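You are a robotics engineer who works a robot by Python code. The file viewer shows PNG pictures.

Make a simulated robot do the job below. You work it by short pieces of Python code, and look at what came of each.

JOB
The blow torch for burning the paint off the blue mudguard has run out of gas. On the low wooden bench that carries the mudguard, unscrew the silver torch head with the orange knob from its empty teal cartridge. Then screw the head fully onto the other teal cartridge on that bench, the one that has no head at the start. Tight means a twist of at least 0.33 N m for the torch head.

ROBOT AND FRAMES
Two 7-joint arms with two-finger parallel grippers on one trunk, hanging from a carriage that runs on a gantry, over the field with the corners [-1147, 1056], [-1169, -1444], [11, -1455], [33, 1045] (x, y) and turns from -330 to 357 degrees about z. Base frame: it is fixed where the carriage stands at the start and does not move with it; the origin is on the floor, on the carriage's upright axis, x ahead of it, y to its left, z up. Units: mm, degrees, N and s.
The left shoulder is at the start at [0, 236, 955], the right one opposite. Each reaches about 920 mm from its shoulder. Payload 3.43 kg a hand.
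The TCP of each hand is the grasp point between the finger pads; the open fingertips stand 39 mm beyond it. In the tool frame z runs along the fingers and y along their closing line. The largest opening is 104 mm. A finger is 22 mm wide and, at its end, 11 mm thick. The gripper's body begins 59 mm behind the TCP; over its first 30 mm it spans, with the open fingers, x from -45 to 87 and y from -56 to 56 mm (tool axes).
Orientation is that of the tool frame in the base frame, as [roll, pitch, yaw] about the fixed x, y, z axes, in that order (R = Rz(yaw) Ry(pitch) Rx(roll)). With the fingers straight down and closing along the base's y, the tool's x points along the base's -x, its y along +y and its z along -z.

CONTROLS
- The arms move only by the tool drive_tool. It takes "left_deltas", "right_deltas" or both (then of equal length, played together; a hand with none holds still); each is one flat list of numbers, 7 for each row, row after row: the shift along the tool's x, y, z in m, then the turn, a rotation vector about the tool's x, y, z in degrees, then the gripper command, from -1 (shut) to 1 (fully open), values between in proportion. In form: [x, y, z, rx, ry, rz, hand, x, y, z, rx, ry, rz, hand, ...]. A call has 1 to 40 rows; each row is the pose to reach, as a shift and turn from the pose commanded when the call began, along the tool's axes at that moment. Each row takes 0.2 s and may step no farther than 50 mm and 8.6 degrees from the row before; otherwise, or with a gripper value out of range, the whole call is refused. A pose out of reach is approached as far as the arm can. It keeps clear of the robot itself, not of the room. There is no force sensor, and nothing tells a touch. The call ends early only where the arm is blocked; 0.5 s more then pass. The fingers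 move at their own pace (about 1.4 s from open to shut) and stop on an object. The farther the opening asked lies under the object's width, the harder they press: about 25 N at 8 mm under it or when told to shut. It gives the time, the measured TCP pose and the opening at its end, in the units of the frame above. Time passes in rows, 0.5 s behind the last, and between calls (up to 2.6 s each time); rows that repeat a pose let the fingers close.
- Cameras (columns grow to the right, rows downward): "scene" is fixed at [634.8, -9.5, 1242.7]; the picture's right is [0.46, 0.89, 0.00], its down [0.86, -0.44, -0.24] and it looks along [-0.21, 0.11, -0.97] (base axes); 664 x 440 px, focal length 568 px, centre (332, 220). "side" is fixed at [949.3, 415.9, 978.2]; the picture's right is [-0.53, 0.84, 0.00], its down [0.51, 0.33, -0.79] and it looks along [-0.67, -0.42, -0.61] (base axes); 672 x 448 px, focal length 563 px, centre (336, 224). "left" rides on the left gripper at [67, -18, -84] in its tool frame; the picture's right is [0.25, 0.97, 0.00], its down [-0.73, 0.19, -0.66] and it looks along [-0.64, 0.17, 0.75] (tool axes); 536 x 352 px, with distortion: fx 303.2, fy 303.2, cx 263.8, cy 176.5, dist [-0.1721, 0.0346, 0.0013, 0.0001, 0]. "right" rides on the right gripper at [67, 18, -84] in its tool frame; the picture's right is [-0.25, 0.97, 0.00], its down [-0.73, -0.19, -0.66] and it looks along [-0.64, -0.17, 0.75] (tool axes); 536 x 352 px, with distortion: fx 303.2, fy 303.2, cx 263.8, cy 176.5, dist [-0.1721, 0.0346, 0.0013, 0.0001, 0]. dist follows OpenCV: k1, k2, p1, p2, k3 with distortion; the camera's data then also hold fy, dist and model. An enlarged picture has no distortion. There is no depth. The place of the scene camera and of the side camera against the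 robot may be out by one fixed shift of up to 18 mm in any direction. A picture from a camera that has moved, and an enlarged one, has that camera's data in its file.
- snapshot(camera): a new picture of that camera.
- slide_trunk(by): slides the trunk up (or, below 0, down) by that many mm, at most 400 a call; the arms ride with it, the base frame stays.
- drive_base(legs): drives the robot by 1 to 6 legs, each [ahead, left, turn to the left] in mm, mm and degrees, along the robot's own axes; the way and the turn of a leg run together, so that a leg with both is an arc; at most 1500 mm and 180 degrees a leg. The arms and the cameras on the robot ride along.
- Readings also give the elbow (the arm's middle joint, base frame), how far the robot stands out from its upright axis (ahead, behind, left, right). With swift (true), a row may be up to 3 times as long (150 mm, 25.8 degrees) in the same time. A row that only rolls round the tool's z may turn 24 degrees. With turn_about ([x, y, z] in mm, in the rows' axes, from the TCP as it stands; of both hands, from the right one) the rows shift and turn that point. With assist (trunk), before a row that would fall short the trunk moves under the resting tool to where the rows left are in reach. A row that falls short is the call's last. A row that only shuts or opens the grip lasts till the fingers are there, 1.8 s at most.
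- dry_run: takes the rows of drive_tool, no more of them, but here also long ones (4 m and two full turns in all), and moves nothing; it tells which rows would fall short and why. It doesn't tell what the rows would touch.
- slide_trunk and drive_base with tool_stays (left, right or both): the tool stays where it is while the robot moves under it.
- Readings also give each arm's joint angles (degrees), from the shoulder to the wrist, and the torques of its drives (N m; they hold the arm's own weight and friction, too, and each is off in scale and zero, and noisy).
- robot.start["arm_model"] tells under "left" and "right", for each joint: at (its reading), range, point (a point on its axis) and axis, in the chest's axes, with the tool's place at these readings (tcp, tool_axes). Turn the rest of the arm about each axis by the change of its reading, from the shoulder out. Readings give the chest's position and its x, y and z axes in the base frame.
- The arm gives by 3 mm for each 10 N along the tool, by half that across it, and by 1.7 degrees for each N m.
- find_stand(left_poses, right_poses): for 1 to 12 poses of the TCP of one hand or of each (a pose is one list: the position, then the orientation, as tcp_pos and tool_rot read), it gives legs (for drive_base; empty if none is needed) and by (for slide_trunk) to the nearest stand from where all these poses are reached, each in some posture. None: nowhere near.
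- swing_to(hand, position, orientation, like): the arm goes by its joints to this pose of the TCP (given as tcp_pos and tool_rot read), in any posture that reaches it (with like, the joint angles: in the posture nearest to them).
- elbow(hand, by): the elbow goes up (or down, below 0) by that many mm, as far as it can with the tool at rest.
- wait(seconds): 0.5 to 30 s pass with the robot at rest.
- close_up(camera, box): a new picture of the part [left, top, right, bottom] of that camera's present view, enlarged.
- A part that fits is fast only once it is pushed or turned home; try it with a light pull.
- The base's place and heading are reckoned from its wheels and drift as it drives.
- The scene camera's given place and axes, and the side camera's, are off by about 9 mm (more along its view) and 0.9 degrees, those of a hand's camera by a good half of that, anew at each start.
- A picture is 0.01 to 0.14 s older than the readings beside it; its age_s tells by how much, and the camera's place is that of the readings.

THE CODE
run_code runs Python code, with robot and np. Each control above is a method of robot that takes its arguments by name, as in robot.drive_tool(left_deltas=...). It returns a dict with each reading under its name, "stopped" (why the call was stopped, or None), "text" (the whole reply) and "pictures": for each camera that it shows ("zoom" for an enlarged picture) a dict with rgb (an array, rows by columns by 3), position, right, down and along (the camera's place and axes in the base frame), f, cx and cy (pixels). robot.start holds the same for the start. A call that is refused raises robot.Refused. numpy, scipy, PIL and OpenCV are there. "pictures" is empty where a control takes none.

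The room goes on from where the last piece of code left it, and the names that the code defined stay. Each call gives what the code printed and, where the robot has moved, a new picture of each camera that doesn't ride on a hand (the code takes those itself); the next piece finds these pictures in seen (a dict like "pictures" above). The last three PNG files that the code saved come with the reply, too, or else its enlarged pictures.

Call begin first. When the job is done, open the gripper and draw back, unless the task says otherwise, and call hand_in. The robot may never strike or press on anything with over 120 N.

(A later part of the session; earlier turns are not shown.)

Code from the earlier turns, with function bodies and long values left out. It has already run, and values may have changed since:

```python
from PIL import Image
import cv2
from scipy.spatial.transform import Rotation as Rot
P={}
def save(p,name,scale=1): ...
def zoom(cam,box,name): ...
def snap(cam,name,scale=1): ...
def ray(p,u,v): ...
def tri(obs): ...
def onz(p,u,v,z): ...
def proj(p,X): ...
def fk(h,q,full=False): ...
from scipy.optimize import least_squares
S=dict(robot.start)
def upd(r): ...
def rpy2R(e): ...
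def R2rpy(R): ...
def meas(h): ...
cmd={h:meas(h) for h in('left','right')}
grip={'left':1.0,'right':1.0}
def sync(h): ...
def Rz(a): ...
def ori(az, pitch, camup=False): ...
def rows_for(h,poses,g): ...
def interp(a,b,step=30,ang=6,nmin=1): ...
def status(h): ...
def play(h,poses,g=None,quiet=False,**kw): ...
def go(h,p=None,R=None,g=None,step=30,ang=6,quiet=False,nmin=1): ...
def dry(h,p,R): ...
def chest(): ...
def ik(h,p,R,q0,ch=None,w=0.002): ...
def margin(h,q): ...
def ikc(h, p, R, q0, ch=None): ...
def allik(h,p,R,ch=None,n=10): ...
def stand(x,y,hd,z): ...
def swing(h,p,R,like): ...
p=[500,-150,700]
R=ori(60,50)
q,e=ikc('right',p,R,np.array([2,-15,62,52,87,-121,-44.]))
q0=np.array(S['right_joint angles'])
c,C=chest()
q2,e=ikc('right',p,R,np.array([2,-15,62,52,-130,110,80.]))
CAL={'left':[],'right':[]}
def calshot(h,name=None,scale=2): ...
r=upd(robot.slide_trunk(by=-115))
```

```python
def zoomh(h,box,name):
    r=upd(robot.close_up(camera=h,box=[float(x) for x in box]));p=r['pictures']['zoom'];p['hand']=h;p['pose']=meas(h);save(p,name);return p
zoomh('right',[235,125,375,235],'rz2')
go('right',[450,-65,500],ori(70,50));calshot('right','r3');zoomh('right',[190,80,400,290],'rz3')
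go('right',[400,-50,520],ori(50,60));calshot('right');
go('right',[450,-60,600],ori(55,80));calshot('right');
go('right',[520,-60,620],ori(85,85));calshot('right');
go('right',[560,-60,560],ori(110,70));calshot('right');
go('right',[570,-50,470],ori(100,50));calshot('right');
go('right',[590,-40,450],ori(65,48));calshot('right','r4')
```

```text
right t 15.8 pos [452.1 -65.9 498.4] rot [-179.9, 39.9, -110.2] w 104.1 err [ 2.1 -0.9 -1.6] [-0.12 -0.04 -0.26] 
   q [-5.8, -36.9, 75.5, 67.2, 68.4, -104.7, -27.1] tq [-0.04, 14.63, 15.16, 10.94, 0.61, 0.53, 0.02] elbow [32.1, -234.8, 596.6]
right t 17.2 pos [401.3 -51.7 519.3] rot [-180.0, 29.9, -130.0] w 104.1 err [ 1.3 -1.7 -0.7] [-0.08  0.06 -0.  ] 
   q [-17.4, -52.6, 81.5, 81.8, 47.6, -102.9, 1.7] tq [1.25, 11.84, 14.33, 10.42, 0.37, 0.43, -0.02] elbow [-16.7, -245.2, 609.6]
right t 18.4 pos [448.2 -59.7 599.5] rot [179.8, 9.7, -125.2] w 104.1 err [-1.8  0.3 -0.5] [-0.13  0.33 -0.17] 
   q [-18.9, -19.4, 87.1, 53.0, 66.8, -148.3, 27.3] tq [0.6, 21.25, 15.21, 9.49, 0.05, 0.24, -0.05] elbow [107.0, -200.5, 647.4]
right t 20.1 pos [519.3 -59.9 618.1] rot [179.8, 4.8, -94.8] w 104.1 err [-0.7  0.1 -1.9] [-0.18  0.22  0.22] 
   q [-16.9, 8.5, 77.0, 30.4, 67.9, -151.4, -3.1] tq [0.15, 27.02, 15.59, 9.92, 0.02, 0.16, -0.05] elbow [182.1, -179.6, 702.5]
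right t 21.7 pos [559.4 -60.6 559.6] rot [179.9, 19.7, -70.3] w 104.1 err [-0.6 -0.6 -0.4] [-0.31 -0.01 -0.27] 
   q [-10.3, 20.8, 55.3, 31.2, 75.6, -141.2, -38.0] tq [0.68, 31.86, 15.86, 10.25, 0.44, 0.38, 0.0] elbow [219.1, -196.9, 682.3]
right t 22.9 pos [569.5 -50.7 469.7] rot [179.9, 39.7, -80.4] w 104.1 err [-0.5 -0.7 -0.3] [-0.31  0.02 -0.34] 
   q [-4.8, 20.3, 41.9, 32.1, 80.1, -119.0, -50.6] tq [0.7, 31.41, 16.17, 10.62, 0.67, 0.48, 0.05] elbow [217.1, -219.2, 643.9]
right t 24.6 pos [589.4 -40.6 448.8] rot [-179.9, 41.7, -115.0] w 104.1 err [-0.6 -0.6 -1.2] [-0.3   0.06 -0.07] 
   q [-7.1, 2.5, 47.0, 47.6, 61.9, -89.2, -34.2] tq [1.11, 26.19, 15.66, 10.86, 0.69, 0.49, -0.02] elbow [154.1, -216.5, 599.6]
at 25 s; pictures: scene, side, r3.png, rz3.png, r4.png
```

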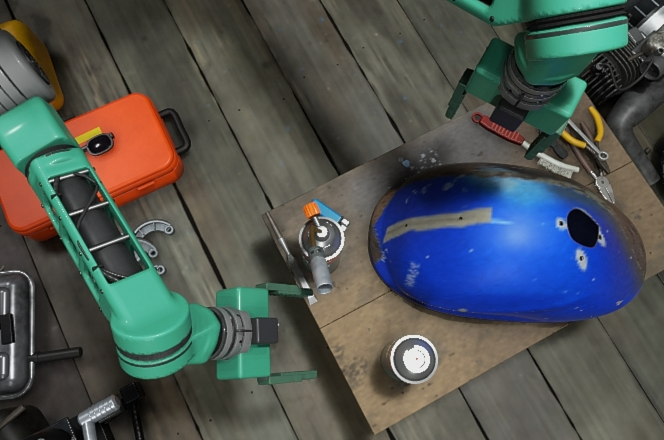

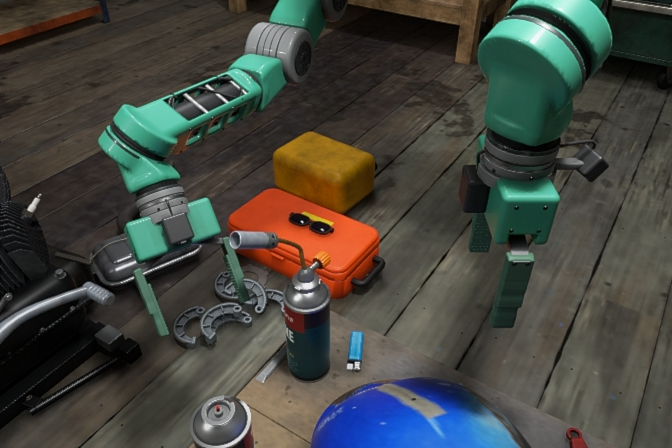

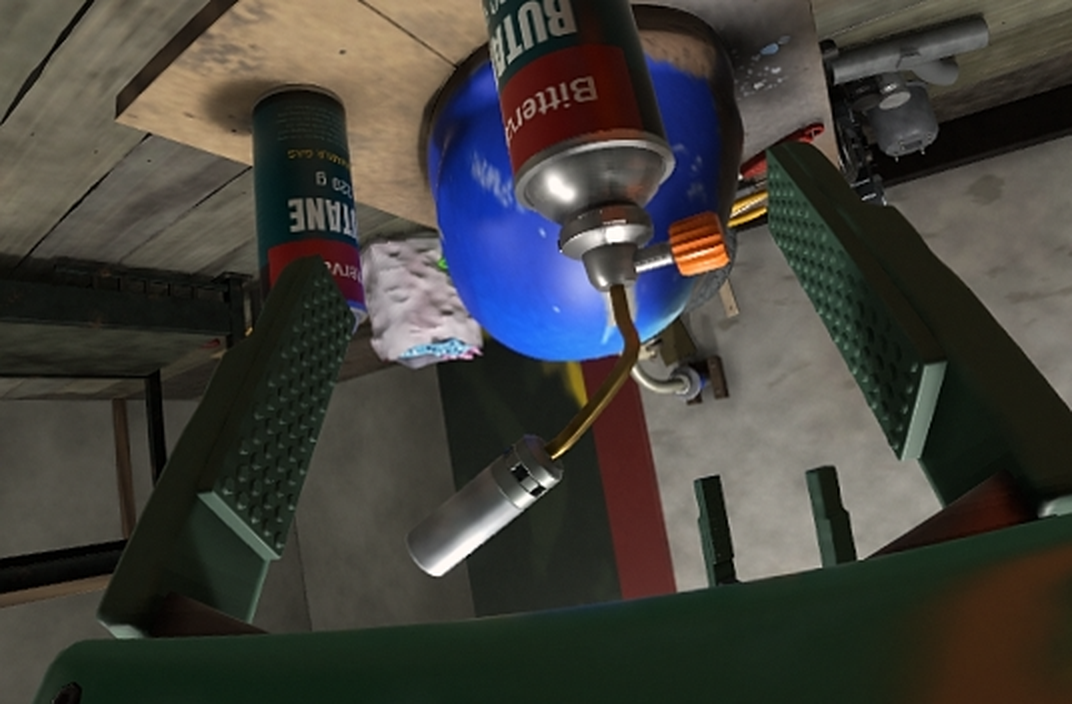

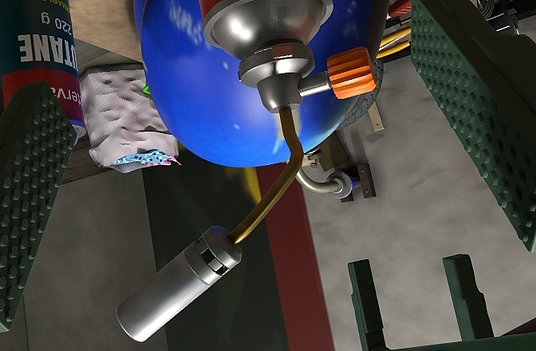

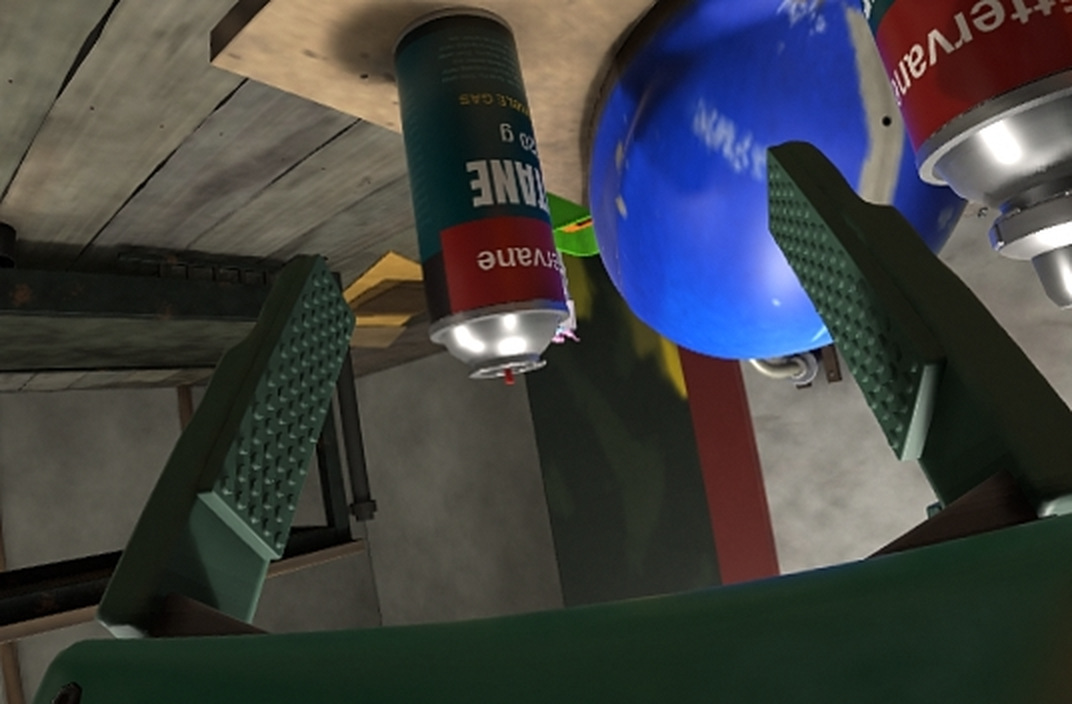

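```python
sift=cv2.SIFT_create(contrastThreshold=0.02)
def camR(p): 
    M=np.stack([p['right'],p['down'],p['along']],1);U,_,V=np.linalg.svd(M);return U@V
def normpts(p,uv):
    K=np.array([[p['f'],0,p['cx']],[0,p.get('fy',p['f']),p['cy']],[0,0,1]])
    d=np.array(p['dist']) if p.get('dist') is not None else np.zeros(5)
    return cv2.undistortPointsIter(np.array(uv,float).reshape(-1,1,2),K,d,None,None,(3,100,1e-9))[:,0]
def feats(p):
    if 'feat' not in p:
        g=cv2.cvtColor(p['rgb'],cv2.COLOR_RGB2GRAY);g=cv2.resize(g,None,fx=2,fy=2,interpolation=cv2.INTER_CUBIC)
        k,d=sift.detectAndCompute(g,None);uv=(np.array([x.pt for x in k])-0.25+0.5)/2   # pixel-corner convention
        p['feat']=(uv,d)
    return p['feat']
def epi(pa,pb,xa,xb,da,db):
    Ra,Rb=camR(pa),camR(pb)
    oa=pa['position']+Ra@da[:3];ob=pb['position']+Rb@db[:3]
    Ra=Ra@Rot.from_rotvec(np.radians(da[3:])).as_matrix();Rb=Rb@Rot.from_rotvec(np.radians(db[3:])).as_matrix()
    A=np.c_[xa,np.ones(len(xa))]@Ra.T;B=np.c_[xb,np.ones(len(xb))]@Rb.T
    A/=np.linalg.norm(A,axis=1)[:,None];B/=np.linalg.norm(B,axis=1)[:,None]
    t=(ob-oa)/np.linalg.norm(ob-oa);na=np.cross(t,A);nb=np.cross(t,B)
    return 303*np.sum(na*B,1)/np.sqrt(np.sum(na**2,1)+np.sum(nb**2,1))
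def pairs(views,same=True):
    out=[];bf=cv2.BFMatcher()
    for i in range(len(views)):
        for j in range(i+1,len(views)):
            (ua,da),(ub,db)=feats(views[i]),feats(views[j])
            ms=[m for m,n in bf.knnMatch(da,db,k=2) if m.distance<0.72*n.distance]
            if len(ms)<5: continue
            a=ua[[m.queryIdx for m in ms]];b=ub[[m.trainIdx for m in ms]]
            k=np.linalg.norm(a-b,axis=1)>3
            if k.sum()<5: continue
            xa,xb=normpts(views[i],a[k]),normpts(views[j],b[k])
            e=epi(views[i],views[j],xa,xb,np.zeros(6),np.zeros(6));k=np.abs(e)<6
            if k.sum()>=5: out.append((i,j,xa[k],xb[k]))
    return out
def calib(views):
    pr=pairs(views);print(len(pr),sum(len(x[2]) for x in pr));n=len(views)
    def f(x):
        D=x[:6]+x[6:].reshape(n,6)
        return np.concatenate([epi(views[i],views[j],xa,xb,D[i],D[j])/0.3 for i,j,xa,xb in pr])
    def g(x):
        e=f(x);e=np.sign(e)*np.sqrt(np.log1p(e**2))
        return np.r_[e,x[:3]/5,x[3:6]/0.6,(x[6:].reshape(n,6)/[.3,.3,.3,.07,.07,.07]).ravel()]
    s=least_squares(g,np.zeros(6+6*n));cov=np.linalg.inv(s.jac.T@s.jac)
    print('med',np.median(abs(f(s.x*0)))*.3,np.median(abs(f(s.x)))*.3,'\n',s.x[:6].round(2),np.sqrt(np.diag(cov))[:6].round(2));print(s.x[6:].reshape(n,6).round(2))
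    return s.x[:6]
DC={}
DC['right']=calib([v for v,_ in CAL['right']])
```

```text
45 4221
med 0.4400483603832955 0.11206120253678951 
 [-3.37 -2.12 -1.88 -0.37 -0.14  0.16] [0.44 0.5  0.47 0.06 0.07 0.05]
[[-0.32 -0.19  0.18 -0.03 -0.11  0.07]
 [ 0.09  0.43 -0.45 -0.05  0.04 -0.04]
 [-0.51  0.05  0.13  0.02  0.02  0.01]
 [ 0.44  0.48  0.34 -0.12  0.09  0.01]
 [ 0.07 -0.34 -0.51  0.02  0.08 -0.08]
 [-0.28  0.35  0.8  -0.07 -0.01  0.02]
 [-0.34 -0.29 -0.28  0.09 -0.01  0.01]
 [ 0.37  0.56 -0.36  0.1  -0.07  0.06]
 [ 0.28  0.23  0.33 -0.    0.02 -0.04]
 [ 0.2  -1.3  -0.19  0.03 -0.04 -0.02]]
at 25 s; pictures: none, as the robot has not moved
```

```python
from PIL import ImageDraw
def fix(p,h):
    d=DC[h];R=camR(p);q=dict(p);q['position']=p['position']+R@d[:3];R=R@Rot.from_rotvec(np.radians(d[3:])).as_matrix()
    q['right'],q['down'],q['along']=R.T;return q
def rect(p,c,hw,z0,z1,name,s=6,az=None,grid=10,lines=True):
    # picture laid on the upright plane through c that faces the camera (or runs along azimuth az)
    c=np.array(c[:2],float);d=c-p['position'][:2];d/=np.linalg.norm(d)
    e=np.array([d[1],-d[0]]) if az is None else np.array([np.cos(np.radians(az)),np.sin(np.radians(az))])
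    h0,h1=(-hw,hw) if np.ndim(hw)==0 else hw
    us=np.arange(h0,h1,1/s);zs=np.arange(z1,z0,-1/s);U,Z=np.meshgrid(us,zs)
    X=np.stack([c[0]+U*e[0],c[1]+U*e[1],Z],-1).reshape(-1,3)
    uv=projf(p,X).reshape(len(zs),len(us),2).astype(np.float32)-0.5
    im=Image.fromarray(cv2.remap(p['rgb'],uv[...,0],uv[...,1],cv2.INTER_CUBIC));D=ImageDraw.Draw(im,'RGBA')
    for u in np.arange(np.ceil(h0/grid)*grid,h1,grid):
        x=(u-h0)*s;D.line([x,0,x,im.height if lines else 8],fill=(0,255,0,140 if u==0 else 60));D.text((x+2,2),'%d'%u,fill=(255,255,0))
    for z in np.arange(np.ceil(z0/grid)*grid,z1,grid):
        y=(z1-z)*s;D.line([0,y,im.width if lines else 8,y],fill=(0,255,0,60));D.text((2,y-11),'%d'%z,fill=(255,255,0))
    if name: im.save(name+'.png')
    return im
def projf(p,X):
    X=np.atleast_2d(np.array(X,float))-p['position'];z=X@p['along'];x=X@p['right']/z;y=X@p['down']/z
    if p.get('dist') is not None:
        k1,k2,p1,p2,k3=p['dist'];r=x*x+y*y;f=1+k1*r+k2*r*r
        x,y=x*f+2*p1*x*y+p2*(r+2*x*x),y*f+p1*(r+2*y*y)+2*p2*x*y
    return np.stack([p['f']*x+p['cx'],p.get('fy',p['f'])*y+p['cy']],1)
F={k:fix(P[k],'right') for k in['r0','r1','r2','r3','r4','rz2','rz3']}
print('tube base',tri([(F['r1'],660/2,226/2),(F['r2'],611/2,411/2),(F['r3'],617/2,286/2)]))
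print('burner start',tri([(F['r1'],616/2,337/2),(F['r2'],558/2,585/2),(F['r3'],549/2,451/2)]))
print('burner end',tri([(F['r0'],604/2,110/2),(F['r1'],504/2,428/2),(F['r3'],424/2,556/2)]))
print('knob',tri([(F['r1'],724/2,196/2),(F['r2'],694/2,373/2),(F['r3'],698/2,244/2)]))
print('B tip',tri([(F['r0'],491/2,95/2),(F['r4'],510/2,383/2)]))
A0=tri([(F['r1'],660/2,226/2),(F['r2'],611/2,411/2),(F['r3'],617/2,286/2)])[0]
rect(F['rz2'],A0,55,370,460,'o1',s=8)
rect(F['rz3'],A0,(-60,110),380,560,'o2',s=5,az=-20)
```

```text
tube base (array([483.3,  59.8, 457.6]), [0.8, 0.3, 1.0])
burner start (array([512. ,  33.2, 516.6]), [0.3, 0.2, 0.4])
burner end (array([568.5,  21.3, 549.5]), [1.4, 0.5, 1.2])
knob (array([448.3,  64.3, 449.3]), [0.8, 0.5, 0.9])
B tip (array([700.2,  93. , 439.2]), [1.3, 1.3])
at 25 s; pictures: o1.png, o2.png
```

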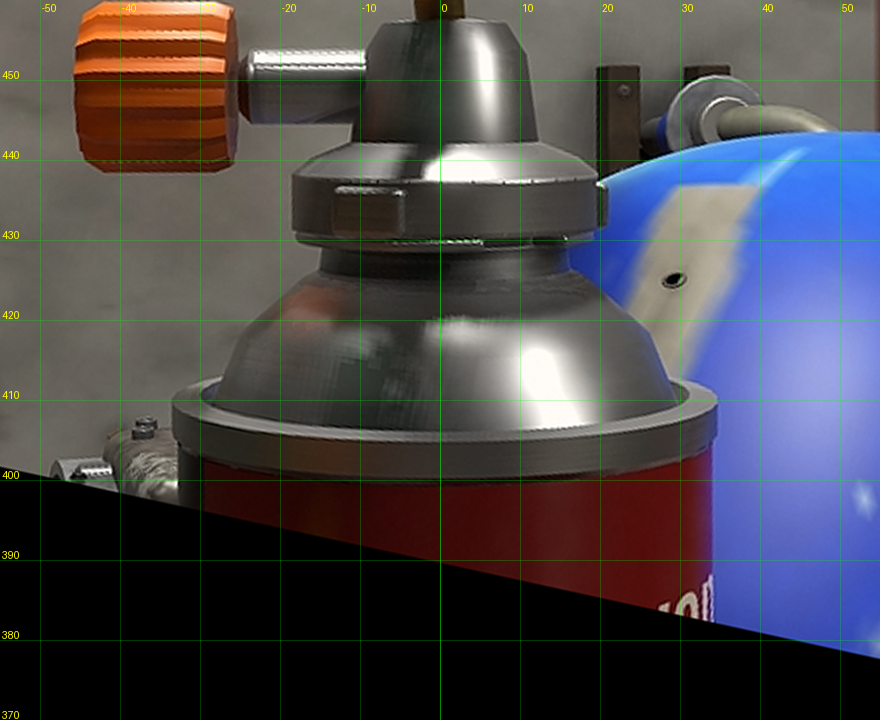

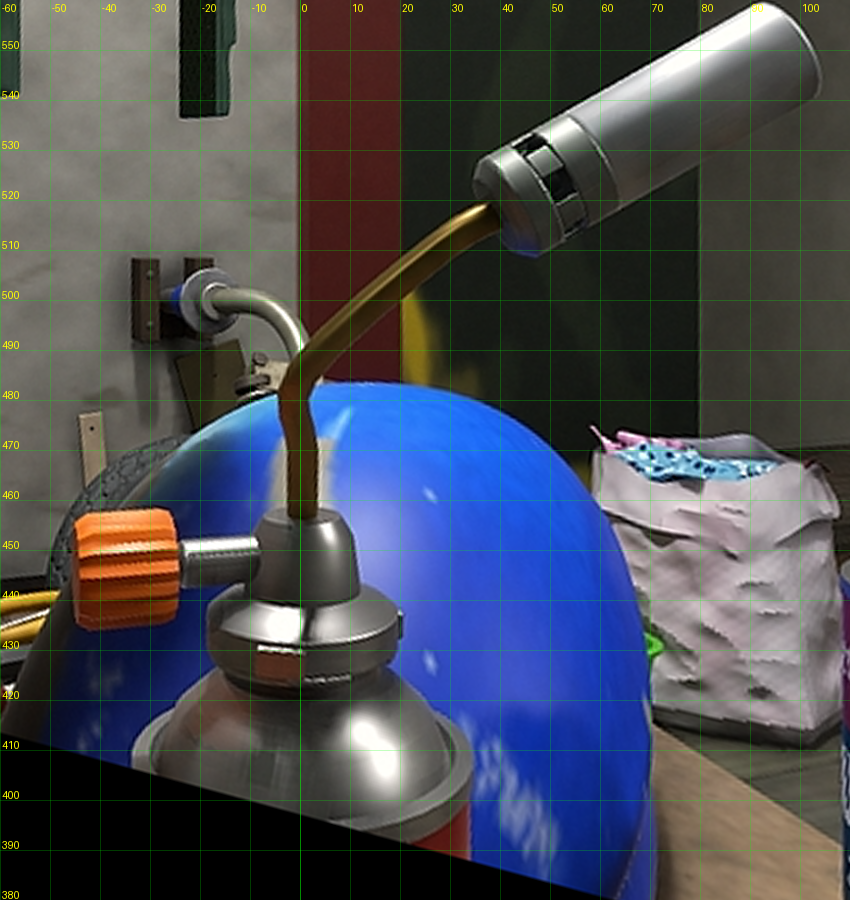

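```python
zoomh('right',[205,140,305,205],'bz1')
go('right',[640,-20,440],ori(72,45));calshot('right','r5')
uv=projf(fix(P['r5'],'right'),[700,93,420])[0];zoomh('right',[uv[0]-60,uv[1]-40,uv[0]+60,uv[1]+40],'bz2')
B0=np.array([700.2,93,439.2])
i1=rect(fix(P['bz1'],'right'),B0,45,390,450,None,s=8);i2=rect(fix(P['bz2'],'right'),B0,45,390,450,None,s=8)
def hcat(ims,name):
    W=sum(i.width for i in ims);H=max(i.height for i in ims);o=Image.new('RGB',(W,H));x=0
    for i in ims:o.paste(i,(x,0));x+=i.width
    o.save(name+'.png')
hcat([i1,i2],'o1')
P['sc_ref']=robot.close_up(camera='scene',box=[250,170,470,410])['pictures']['zoom']
```

```text
right t 26.3 pos [641.7 -19.7 438.5] rot [179.7, 44.8, -108.2] w 104.1 err [ 1.7  0.3 -1.5] [-0.12  0.26  0.01] 
   q [-6.8, 24.6, 33.0, 31.4, 67.2, -85.7, -47.5] tq [0.37, 32.72, 15.49, 10.08, 0.65, 0.45, 0.05] elbow [225.4, -209.0, 633.7]
at 26 s; pictures: scene, side, r5.png, bz2.png, o1.png
```

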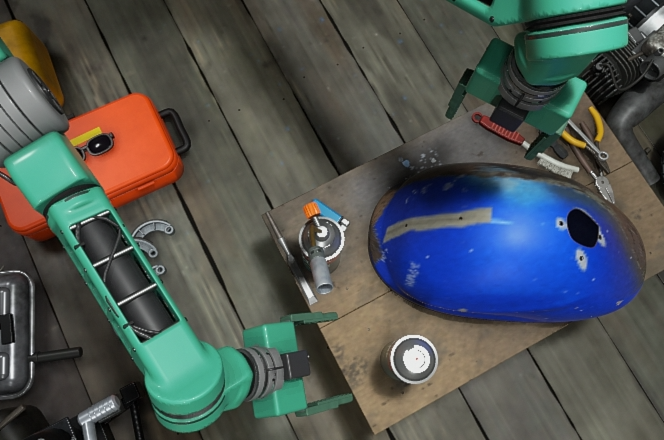

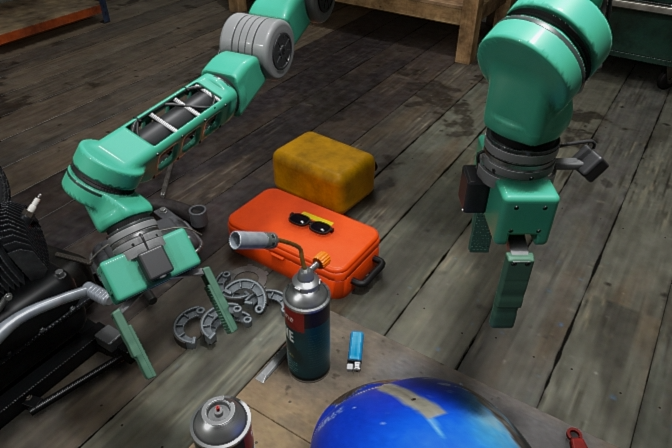

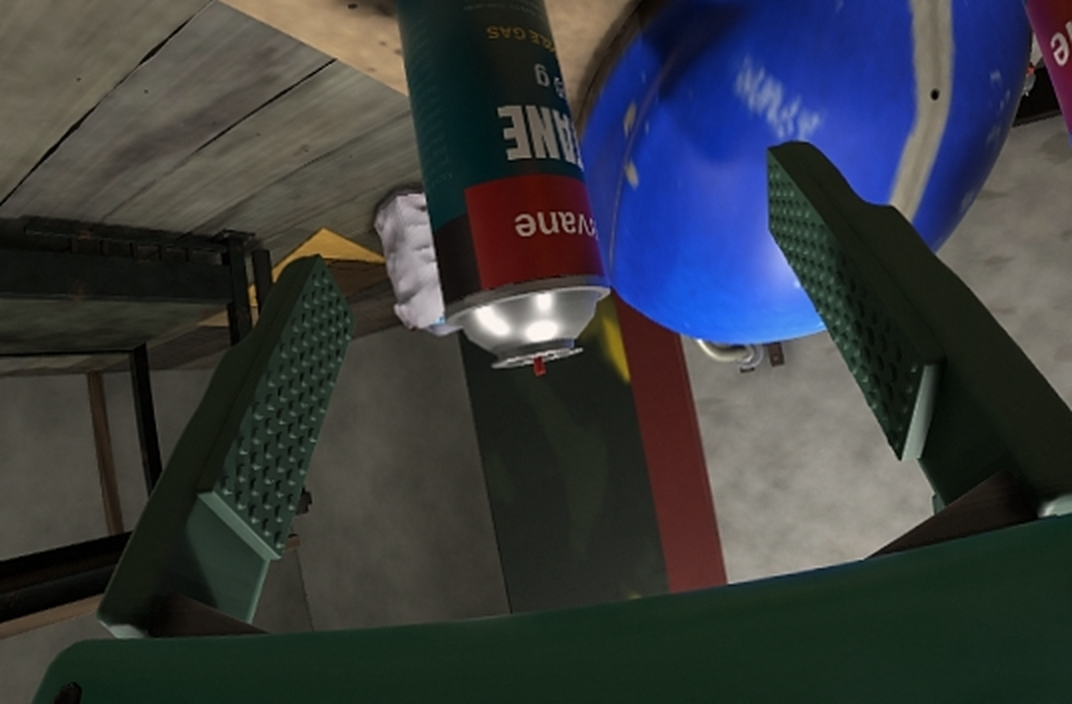

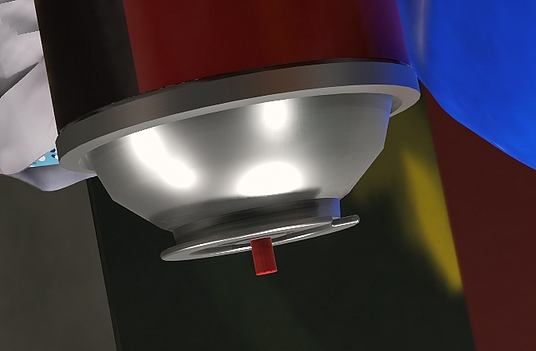

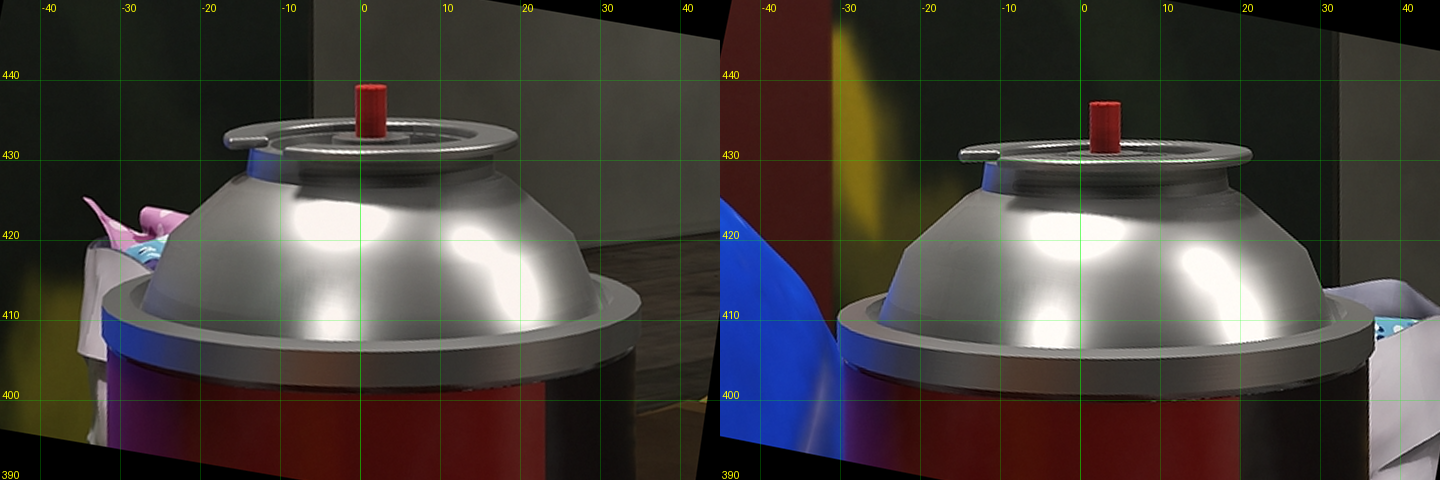

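```python
def wait(s=1.0): return upd(robot.wait(seconds=s))
print(P['bz1']['pose'][0],P['bz2']['pose'][0],P['bz1']['position'],P['bz2']['position'])
wait(1);status('right')
zoomh('right',[uv[0]-60,uv[1]-40,uv[0]+60,uv[1]+40],'bz3')
wait(1);status('right')
zoomh('right',[uv[0]-60,uv[1]-40,uv[0]+60,uv[1]+40],'bz4')
hcat([rect(fix(P[k],'right'),B0,45,390,450,None,s=8) for k in('bz3','bz4')],'o1')
```

```text
[589.4 -40.6 448.8] [641.7 -19.7 438.5] [ 529.6 -130.4  467.2] [ 593.2 -117.   450.1]
right t 27.3 pos [641.3 -19.7 438.2] rot [179.7, 44.8, -108.2] w 104.1 err [ 1.3  0.3 -1.8] [-0.12  0.26  0.01] 
   q [-6.8, 24.5, 33.1, 31.4, 67.2, -85.7, -47.5] tq [0.7, 32.71, 15.99, 10.54, 0.73, 0.48, 0.0] elbow [225.4, -209.0, 633.7]
right t 28.3 pos [641.3 -19.7 438.2] rot [179.7, 44.8, -108.2] w 104.1 err [ 1.3  0.3 -1.8] [-0.12  0.26  0.01] 
   q [-6.8, 24.6, 33.1, 31.4, 67.2, -85.7, -47.5] tq [0.55, 32.79, 15.99, 10.46, 0.72, 0.49, 0.01] elbow [225.4, -209.0, 633.7]
at 28 s; pictures: scene, side, bz3.png, bz4.png, o1.png
```

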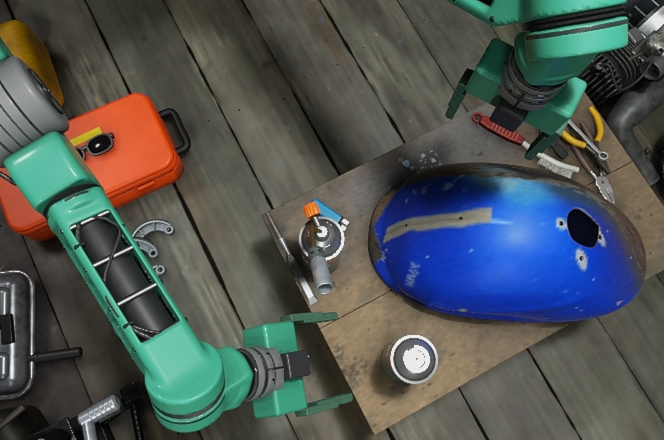

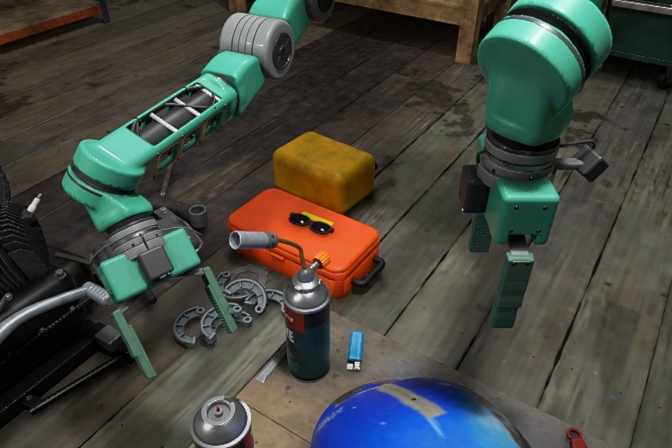

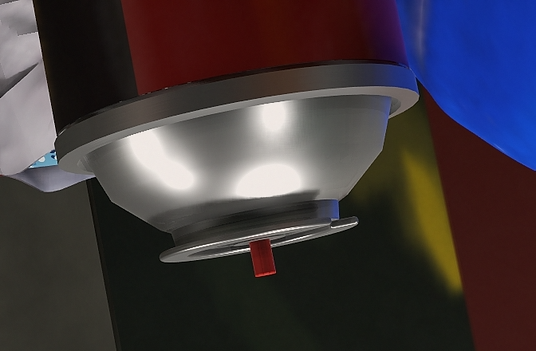

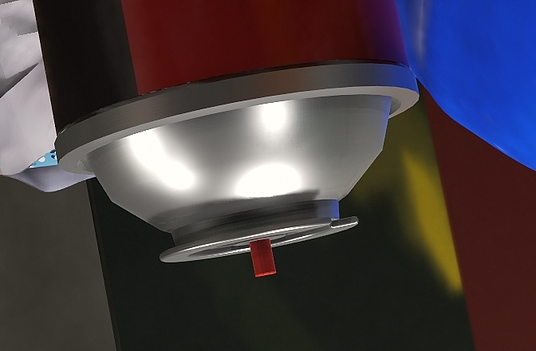

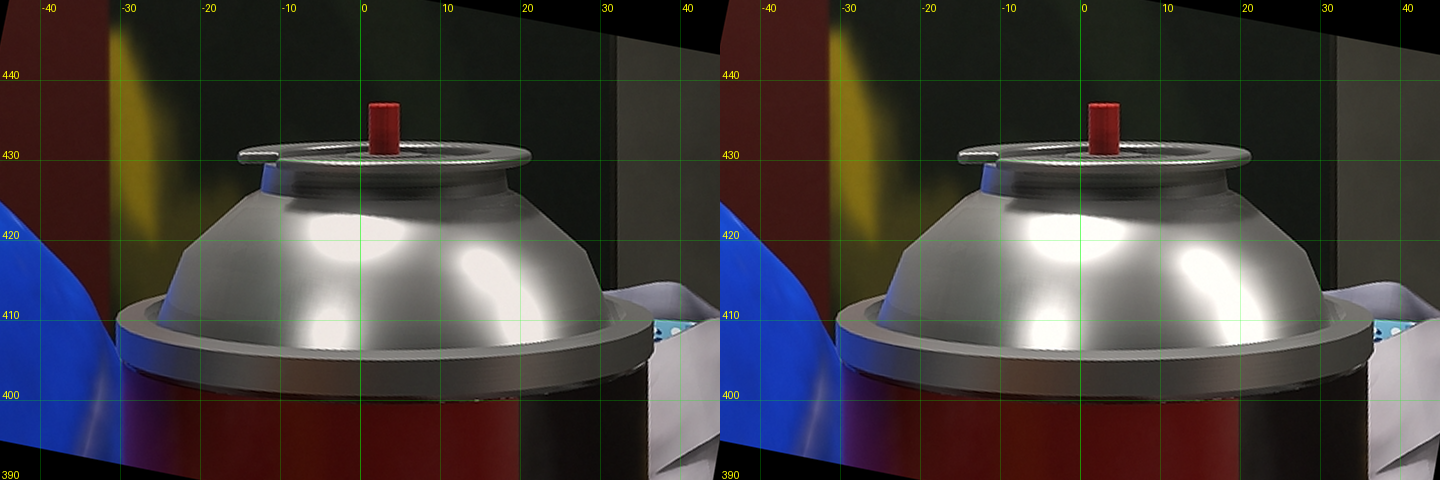

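```python
F['e']=fix(P['e'],'right');F['r5']=fix(P['r5'],'right')
off=np.array([15,1,19])
print('kick',tri([('scene0',100,410),('side0',100,294)])[0]+off)
print('plug',tri([(F['e'],80/2,184/2),('side0',38,197)]))
print('bench corner',tri([(F['r1'],172/2,77/2),(F['r3'],116/2,121/2),(F['r4'],211/2,61/2),(F['e'],752/2,262/2)]))
print('B tip',tri([(F['r0'],491/2,95/2),(F['r4'],510/2,383/2),(F['r5'],540.5/2,374/2)]))
print('nail',tri([(F['r1'],398/2,46/2),(F['r2'],390/2,30/2),(F['r3'],343/2,51/2)]))
for ch in [stand(0,0,0,827),stand(18,0,0,827),stand(18,-50,0,827),stand(18,120,0,827)]:
    print(ch[0])
    for nm,c,az,pt in [('B',[702,92],45,8),('Bt',[600,50],60,5),('A',[483.5,60],60,5)]:
        R=ori(az,pt,True);p=np.r_[c,378]-20*R[:,2]
        q,e=ikc('right',p,R,np.array([-11,8,19,46,99,-88,103.]),ch);print(nm,q.round(0),round(e,1))
```

```text
kick [ 537.7 -412.8  204.3]
plug (array([ 474.7, -610.5,  321.8]), [3.4, 3.4])
bench corner (array([782.2,  -4. , 255.6]), [1.0, 0.6, 1.6, 0.1])
B tip (array([703. ,  95.2, 437.8]), [2.3, 1.3, 1.7])
nail (array([550.9, -16.3, 340.5]), [32.3, 34.6, 7.3])
[  0.   0. 827.]
B [-17.  41.  -3.  28. 126. -36.  65.] 0.0
Bt [-10.  13.  12.  49. 113. -59.  89.] 0.0
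A [-14. -10.  13.  76. 108. -53.  93.] 0.0
[ 18.   0. 827.]
B [-17.  31.   2.  37. 119. -34.  72.] 0.0
Bt [-10.   8.  13.  54. 112. -58.  90.] 0.0
A [-15. -13.  12.  80. 108. -52.  93.] 0.0
[ 18. -50. 827.]
B [-22.  41.  -4.  29. 131. -31.  59.] 0.0
Bt [-16.  12.  12.  51. 112. -52.  87.] 0.0
A [-22. -10.  12.  77. 108. -44.  90.] 0.0
[ 18. 120. 827.]
B [ -5.  21.   8.  44. 110. -47.  86.] 0.0
Bt [  4.   6.  16.  53. 113. -76.  97.] 0.0
A [  4. -15.  12.  82. 111. -75. 101.] 0.0
at 28 s; pictures: none, as the robot has not moved
```

```python
go('right',[540,-110,450],ori(62,40))
R0=cmd['right'][1]
play('right',[(cmd['right'][0],R0@Rz(a)) for a in np.arange(15,181,15)][:6],quiet=True)
R0=cmd['right'][1]
play('right',[(cmd['right'][0],R0@Rz(a)) for a in np.arange(15,91,15)])
go('right',[540,-70,420],ori(60,10,True))
r=upd(robot.drive_base(legs=[[18,-50,0]]));print(r['text']);wait(1);sync('left');sync('right')
calshot('right','r6')
```

```text
right t 30.4 pos [ 538.6 -108.6  449.2] rot [179.7, 49.9, -118.2] w 104.1 err [-1.4  1.4 -0.8] [0.   0.22 0.03] 
   q [2.3, -15.5, 52.3, 60.9, 72.1, -90.6, -40.0] tq [1.06, 20.35, 14.99, 10.83, 0.84, 0.62, -0.02] elbow [81.1, -237.9, 573.5]
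right t 34.2 pos [ 539.7 -111.   450.1] rot [-179.7, -49.7, 61.6] w 104.1 err [-0.3 -1.   0.1] [-0.17  0.31 -0.17] 
   q [2.4, -24.0, 77.1, 37.6, 70.9, -84.5, 132.5] tq [0.57, 19.49, 15.8, 10.97, 0.74, 0.59, -0.06] elbow [83.3, -234.3, 623.1]
right t 35.9 pos [541.4 -71.1 417.7] rot [179.9, -79.8, 59.7] w 104.1 err [ 1.4 -1.1 -2.3] [-0.18  0.09 -0.4 ] 
   q [2.3, -19.5, 58.8, 37.0, 105.7, -71.2, 99.6] tq [1.29, 19.02, 15.24, 10.95, 1.02, 0.1, 0.04] elbow [78.4, -239.4, 578.9]
clock: 37.5
left_tcp_pos: [508.5, 265.5, 603.2]
left_tool_rot: [-180.0, -0.1, 122.0]
left_grip_width: 104.1
left_joint angles: [8.9, -8.9, 91.5, 32.3, 115.3, 153.4, 48.4]
left_joint torques: [0.3, 16.42, 18.1, 9.63, 0.44, -0.09, -0.02]
left_elbow: [156.1, 209.1, 693.7]
right_tcp_pos: [557.0, -118.5, 418.2]
right_tool_rot: [-179.7, -79.8, 59.4]
right_grip_width: 104.1
right_joint angles: [2.3, -19.6, 58.9, 37.0, 105.6, -71.3, 99.7]
right_joint torques: [0.54, 18.87, 14.62, 10.65, 0.95, 0.28, -0.04]
right_elbow: [95.9, -287.9, 581.5]
trunk travel left (down, up): [-9.0, 631.0]
robot x, y, heading: [18.4, -50.0, -0.1]
stands out: [614.0, 130.0, 387.0, 313.0]
chest position: [17.1, -47.7, 835.2]
chest axes: [[1.0, 0.0003, -0.0005], [-0.0003, 1.0, 0.0013], [0.0005, -0.0013, 1.0]]
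at 38 s; pictures: scene, side, r6.png
```

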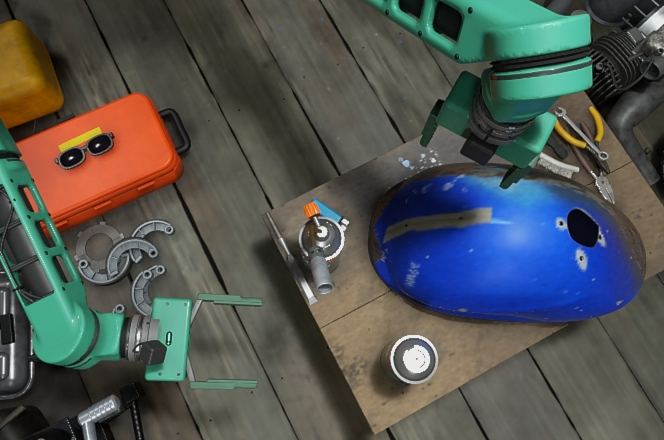

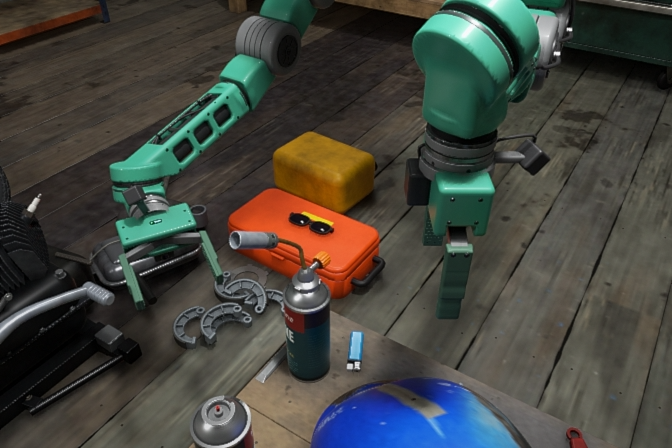

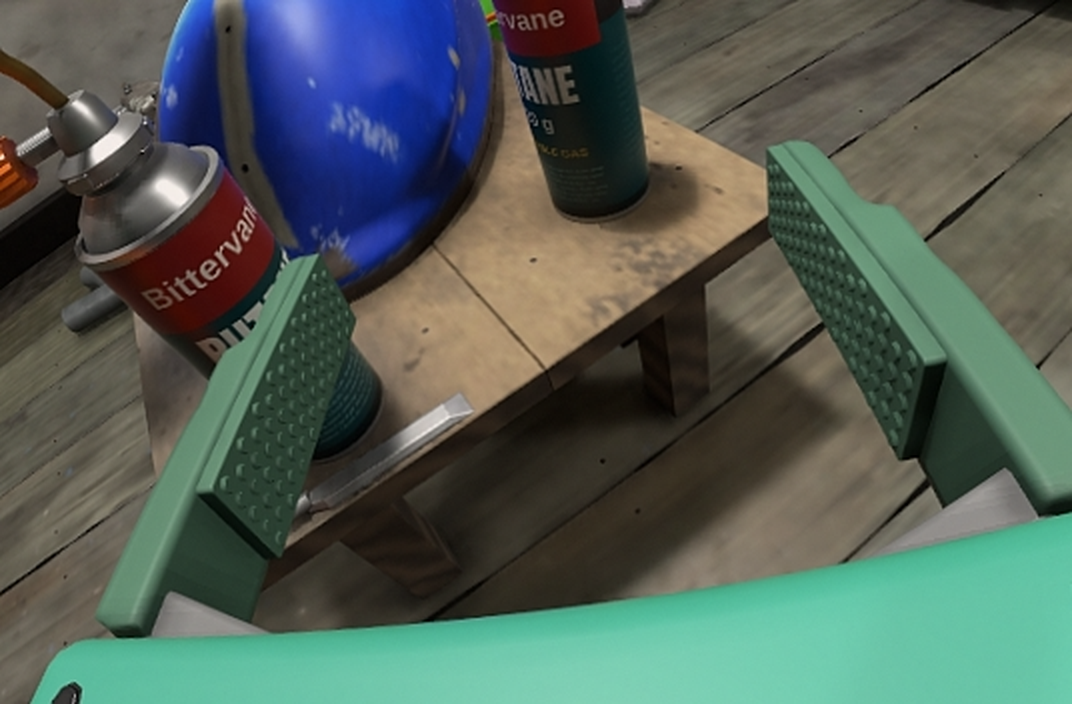

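```python
def look(h,X,half,name,aspect=0.66):
    r=upd(robot.snapshot(camera=h));p=r['pictures'][h];q=fix(p,h) if h in DC else p
    u,v=projf(q,X)[0];hw=half;hh=half*aspect
    u=min(max(u,hw),536-hw);v=min(max(v,hh),352-hh)
    z=zoomh(h,[u-hw,v-hh,u+hw,v+hh],name);F[name]=fix(z,h) if h in DC else z;return F[name]
CAL['right']=[];
B0=np.array([703,95.,437.8])
calshot('right')
go('right',[660,-40,440],ori(72,8,True));wait(.6);calshot('right');look('right',B0-[0,0,20],70,'b1')
go('right',[640,-10,430],ori(58,8,True));wait(.6);calshot('right');look('right',B0-[0,0,20],70,'b2')
RB=ori(48,6,True);d=RB[:,2]
go('right',np.r_[B0[:2],375]-85*d+[0,0,20],RB);wait(.6);calshot('right','r7');look('right',B0-[0,0,20],80,'b3')
hcat([rect(F[k],B0,40,380,450,None,s=6) for k in('b1','b2','b3')],'o1')
save(P['r7'],'r7',2)
```

```text
right t 40.3 pos [660.7 -38.5 439.5] rot [-179.3, -82.1, 71.1] w 104.1 err [ 0.7  1.5 -0.5] [ 0.13  0.06 -0.21] 
   q [-4.4, 29.5, 28.5, 12.2, 112.1, -78.2, 94.0] tq [0.95, 31.78, 15.33, 10.13, 0.91, 0.17, 0.0] elbow [255.0, -266.9, 629.8]
right t 42.5 pos [641.2  -8.7 428. ] rot [-179.5, -81.8, 57.3] w 104.1 err [ 1.2  1.3 -2. ] [-0.13  0.17 -0.2 ] 
   q [-10.7, 6.4, 41.2, 28.4, 106.2, -54.4, 93.1] tq [0.16, 26.92, 15.24, 10.78, 0.87, 0.14, -0.06] elbow [179.1, -257.2, 585.1]
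right t 44.0 pos [645.4  35.3 403.7] rot [-180.0, -83.8, 48.0] w 104.1 err [-1.   3.1 -0.2] [-0.15  0.13  0.  ] 
   q [-18.5, 9.3, 32.5, 31.0, 116.4, -35.8, 75.8] tq [1.04, 26.87, 15.41, 10.63, 0.47, -0.19, 0.06] elbow [174.9, -235.7, 571.1]
at 45 s; pictures: scene, side, b3.png, o1.png, r7.png
```

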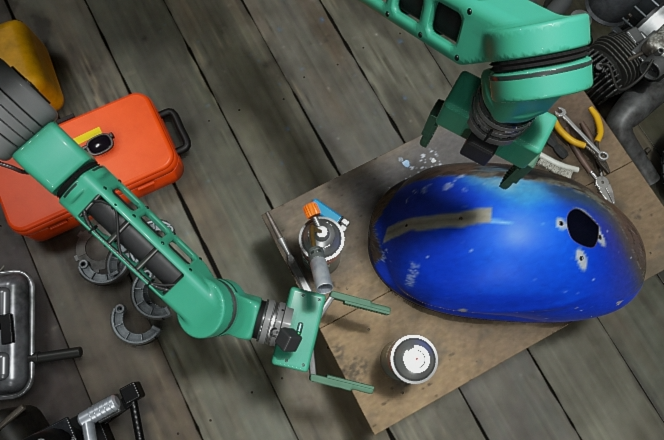

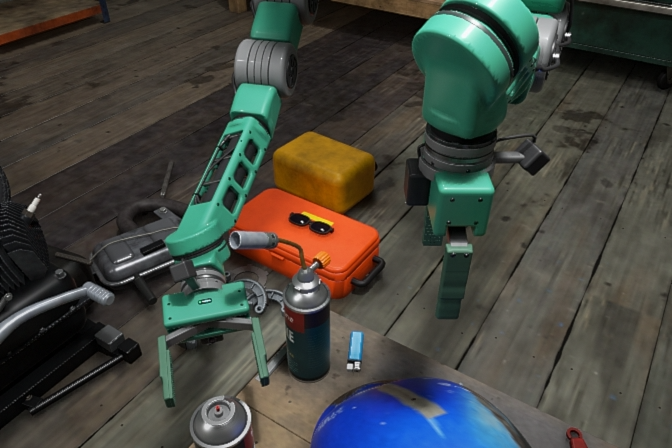

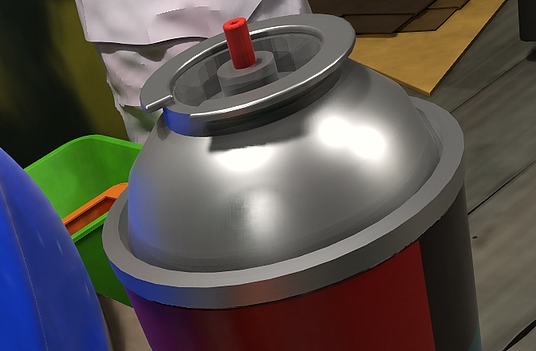

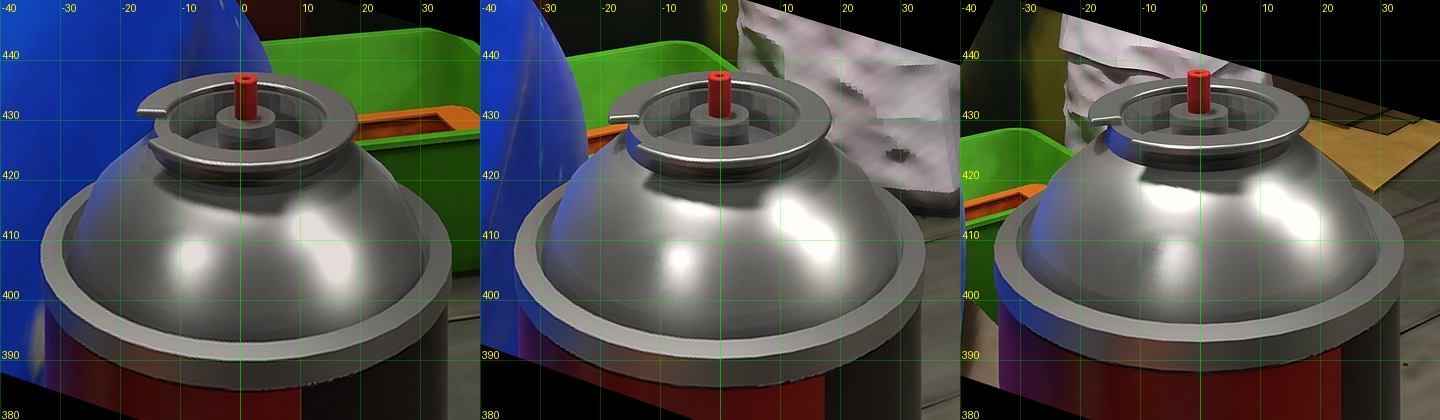

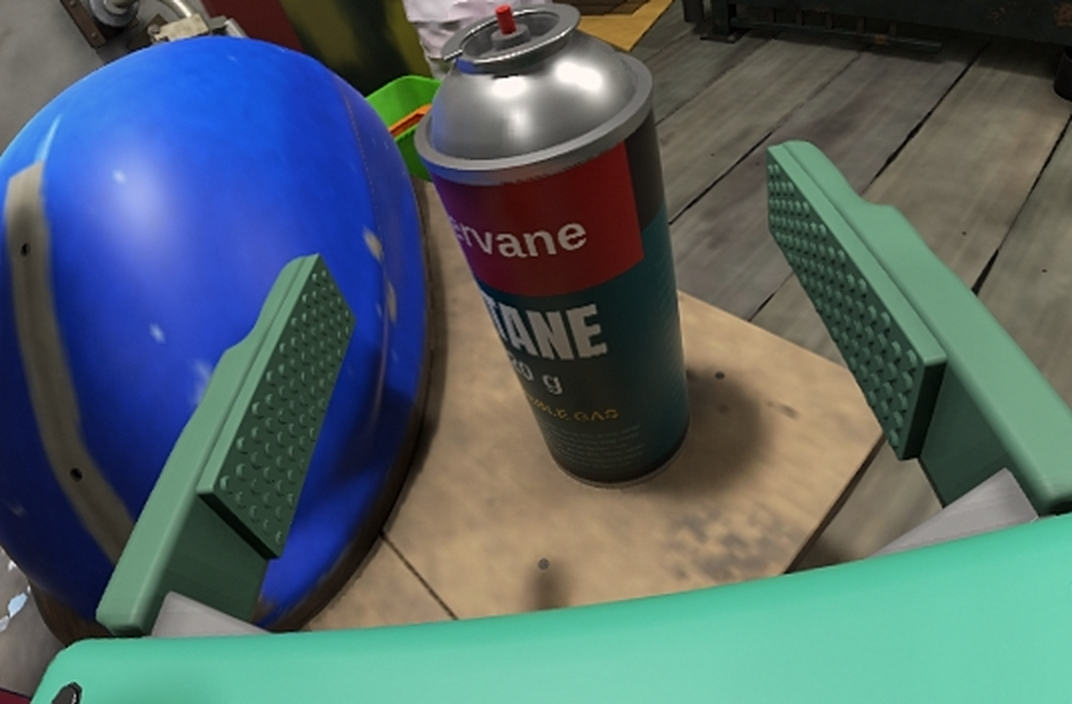

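```python
def blend(h,k=0.6):
    p,R=meas(h);pc,Rc=cmd[h]
    cmd[h]=(pc+k*(p-pc),Rot.from_rotvec(k*Rot.from_matrix(R@Rc.T).as_rotvec()).as_matrix()@Rc)
def gw(w): return 2*w/104.1-1
def setgrip(h,g,n=1,quiet=False): return play(h,[cmd[h]]*n,g,quiet)
blend('right')
pB=np.r_[B0[:2],372]-15*d
go('right',pB-45*d,RB,step=20);blend('right',.5)
go('right',pB,RB,step=12);wait(.5);status('right');snap('right','r8',2)
```

```text
right t 46.3 pos [665.4  51.4 378.3] rot [-179.1, -84.4, 47.0] w 104.1 err [2.3 0.7 0. ] [ 0.36 -0.2  -0.1 ] 
   q [-19.5, 25.7, 15.8, 24.7, 128.5, -38.0, 63.7] tq [0.73, 30.81, 14.73, 9.96, 0.41, -0.39, 0.01] elbow [213.1, -216.0, 587.0]
right t 47.5 pos [682.7  72.  374.6] rot [-178.8, -84.1, 46.8] w 104.1 err [-10.3 -11.9   1. ] [ 0.16  0.02 -0.01] 
   q [-20.9, 49.1, -8.7, 18.6, 139.9, -41.6, 52.8] tq [1.02, 35.17, 14.46, 10.15, 0.42, -0.54, 0.01] elbow [256.9, -197.4, 624.9]
right t 48.0 pos [683.7  71.6 375.6] rot [-179.1, -84.2, 47.1] w 104.1 err [ -9.3 -12.3   2. ] [ 0.21 -0.07 -0.  ] 
   q [-20.9, 49.1, -8.6, 18.6, 139.8, -41.5, 52.9] tq [0.7, 34.18, 14.1, 9.53, 0.45, -0.57, 0.01] elbow [256.9, -197.4, 624.9]
at 48 s; pictures: scene, side, r8.png
```

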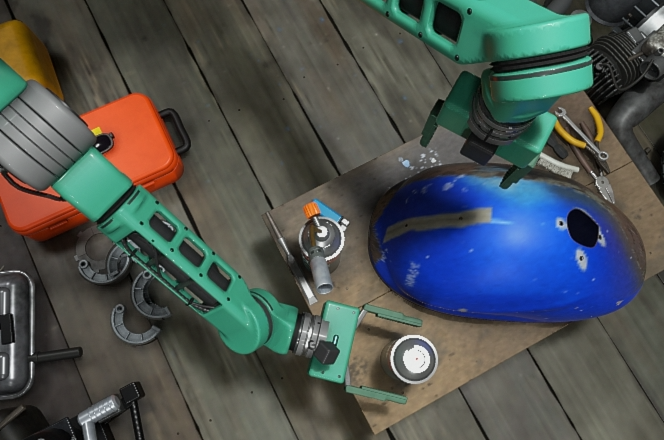

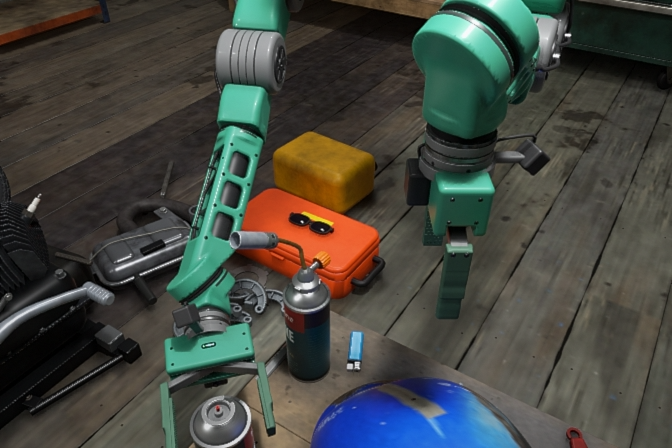

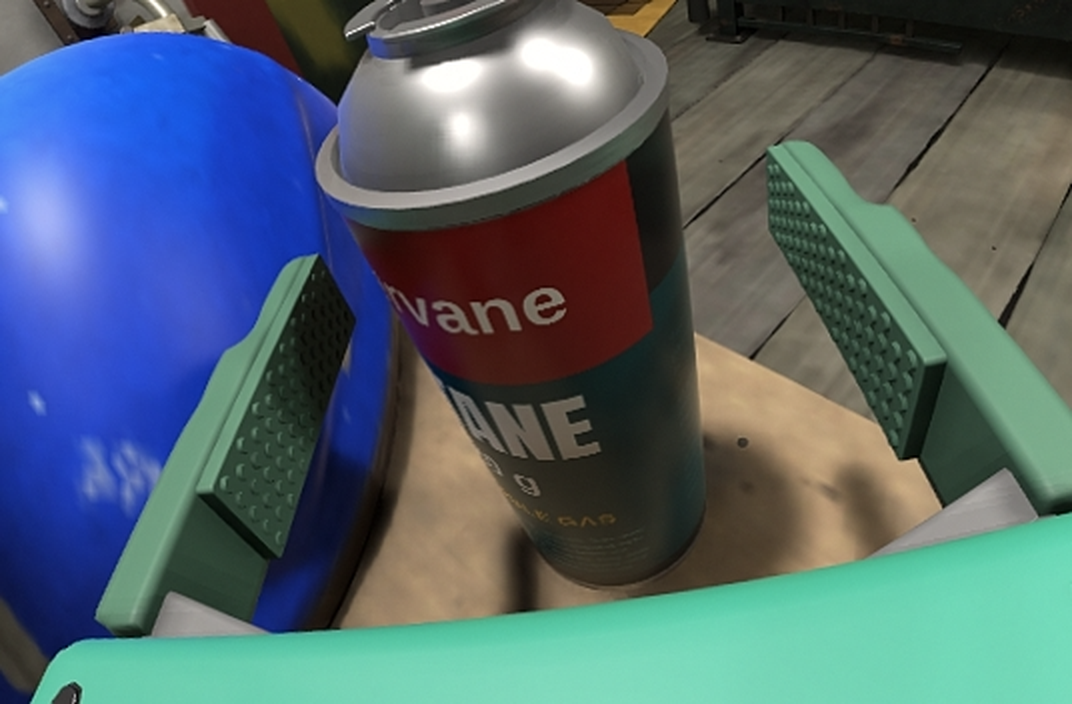

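```python
def play(h,poses,g=None,quiet=False,**kw):
    g=grip[h] if g is None else g
    for i in range(0,len(poses),40):
        ch=poses[i:i+40];gg=g[i:i+40] if np.ndim(g) else g
        r=upd(robot.drive_tool(**{h+'_deltas':rows_for(h,ch,gg)},**kw))
        cmd[h]=ch[-1];grip[h]=gg[-1] if np.ndim(gg) else gg
        extra=[l for l in r['text'].split('\n') if l.split(':')[0] not in r]
        if extra: print('NOTE',extra)
        if r['stopped'] or any(('reach' in l or 'short' in l or 'block' in l) for l in extra):
            print('STOPPED',r['stopped']);status(h);sync(h);raise RuntimeError('stopped')
    if not quiet: status(h)
    return r
sync('right');print(S['chest position'],S['trunk travel left (down, up)'])
for az,pt,z,sh in[(48,6,372,15),(48,6,380,20),(46,9,380,18),(44,10,382,15)]:
    R=ori(az,pt,True);dry('right',np.r_[B0[:2],z]-sh*R[:,2],R)
```

```text
[17.9, -50.2, 827.2] [0.0, 640.0]
right hand would fall short: row 1 (row 1: the arm is stretched; short by 14.0 mm and 0.0 degrees; no clear posture reaches the last pose from here; with assist the robot looks for a place from which the rows are in reach)
every row is in reach
every row is in reach
every row is in reach
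at 48 s; pictures: scene, side
```

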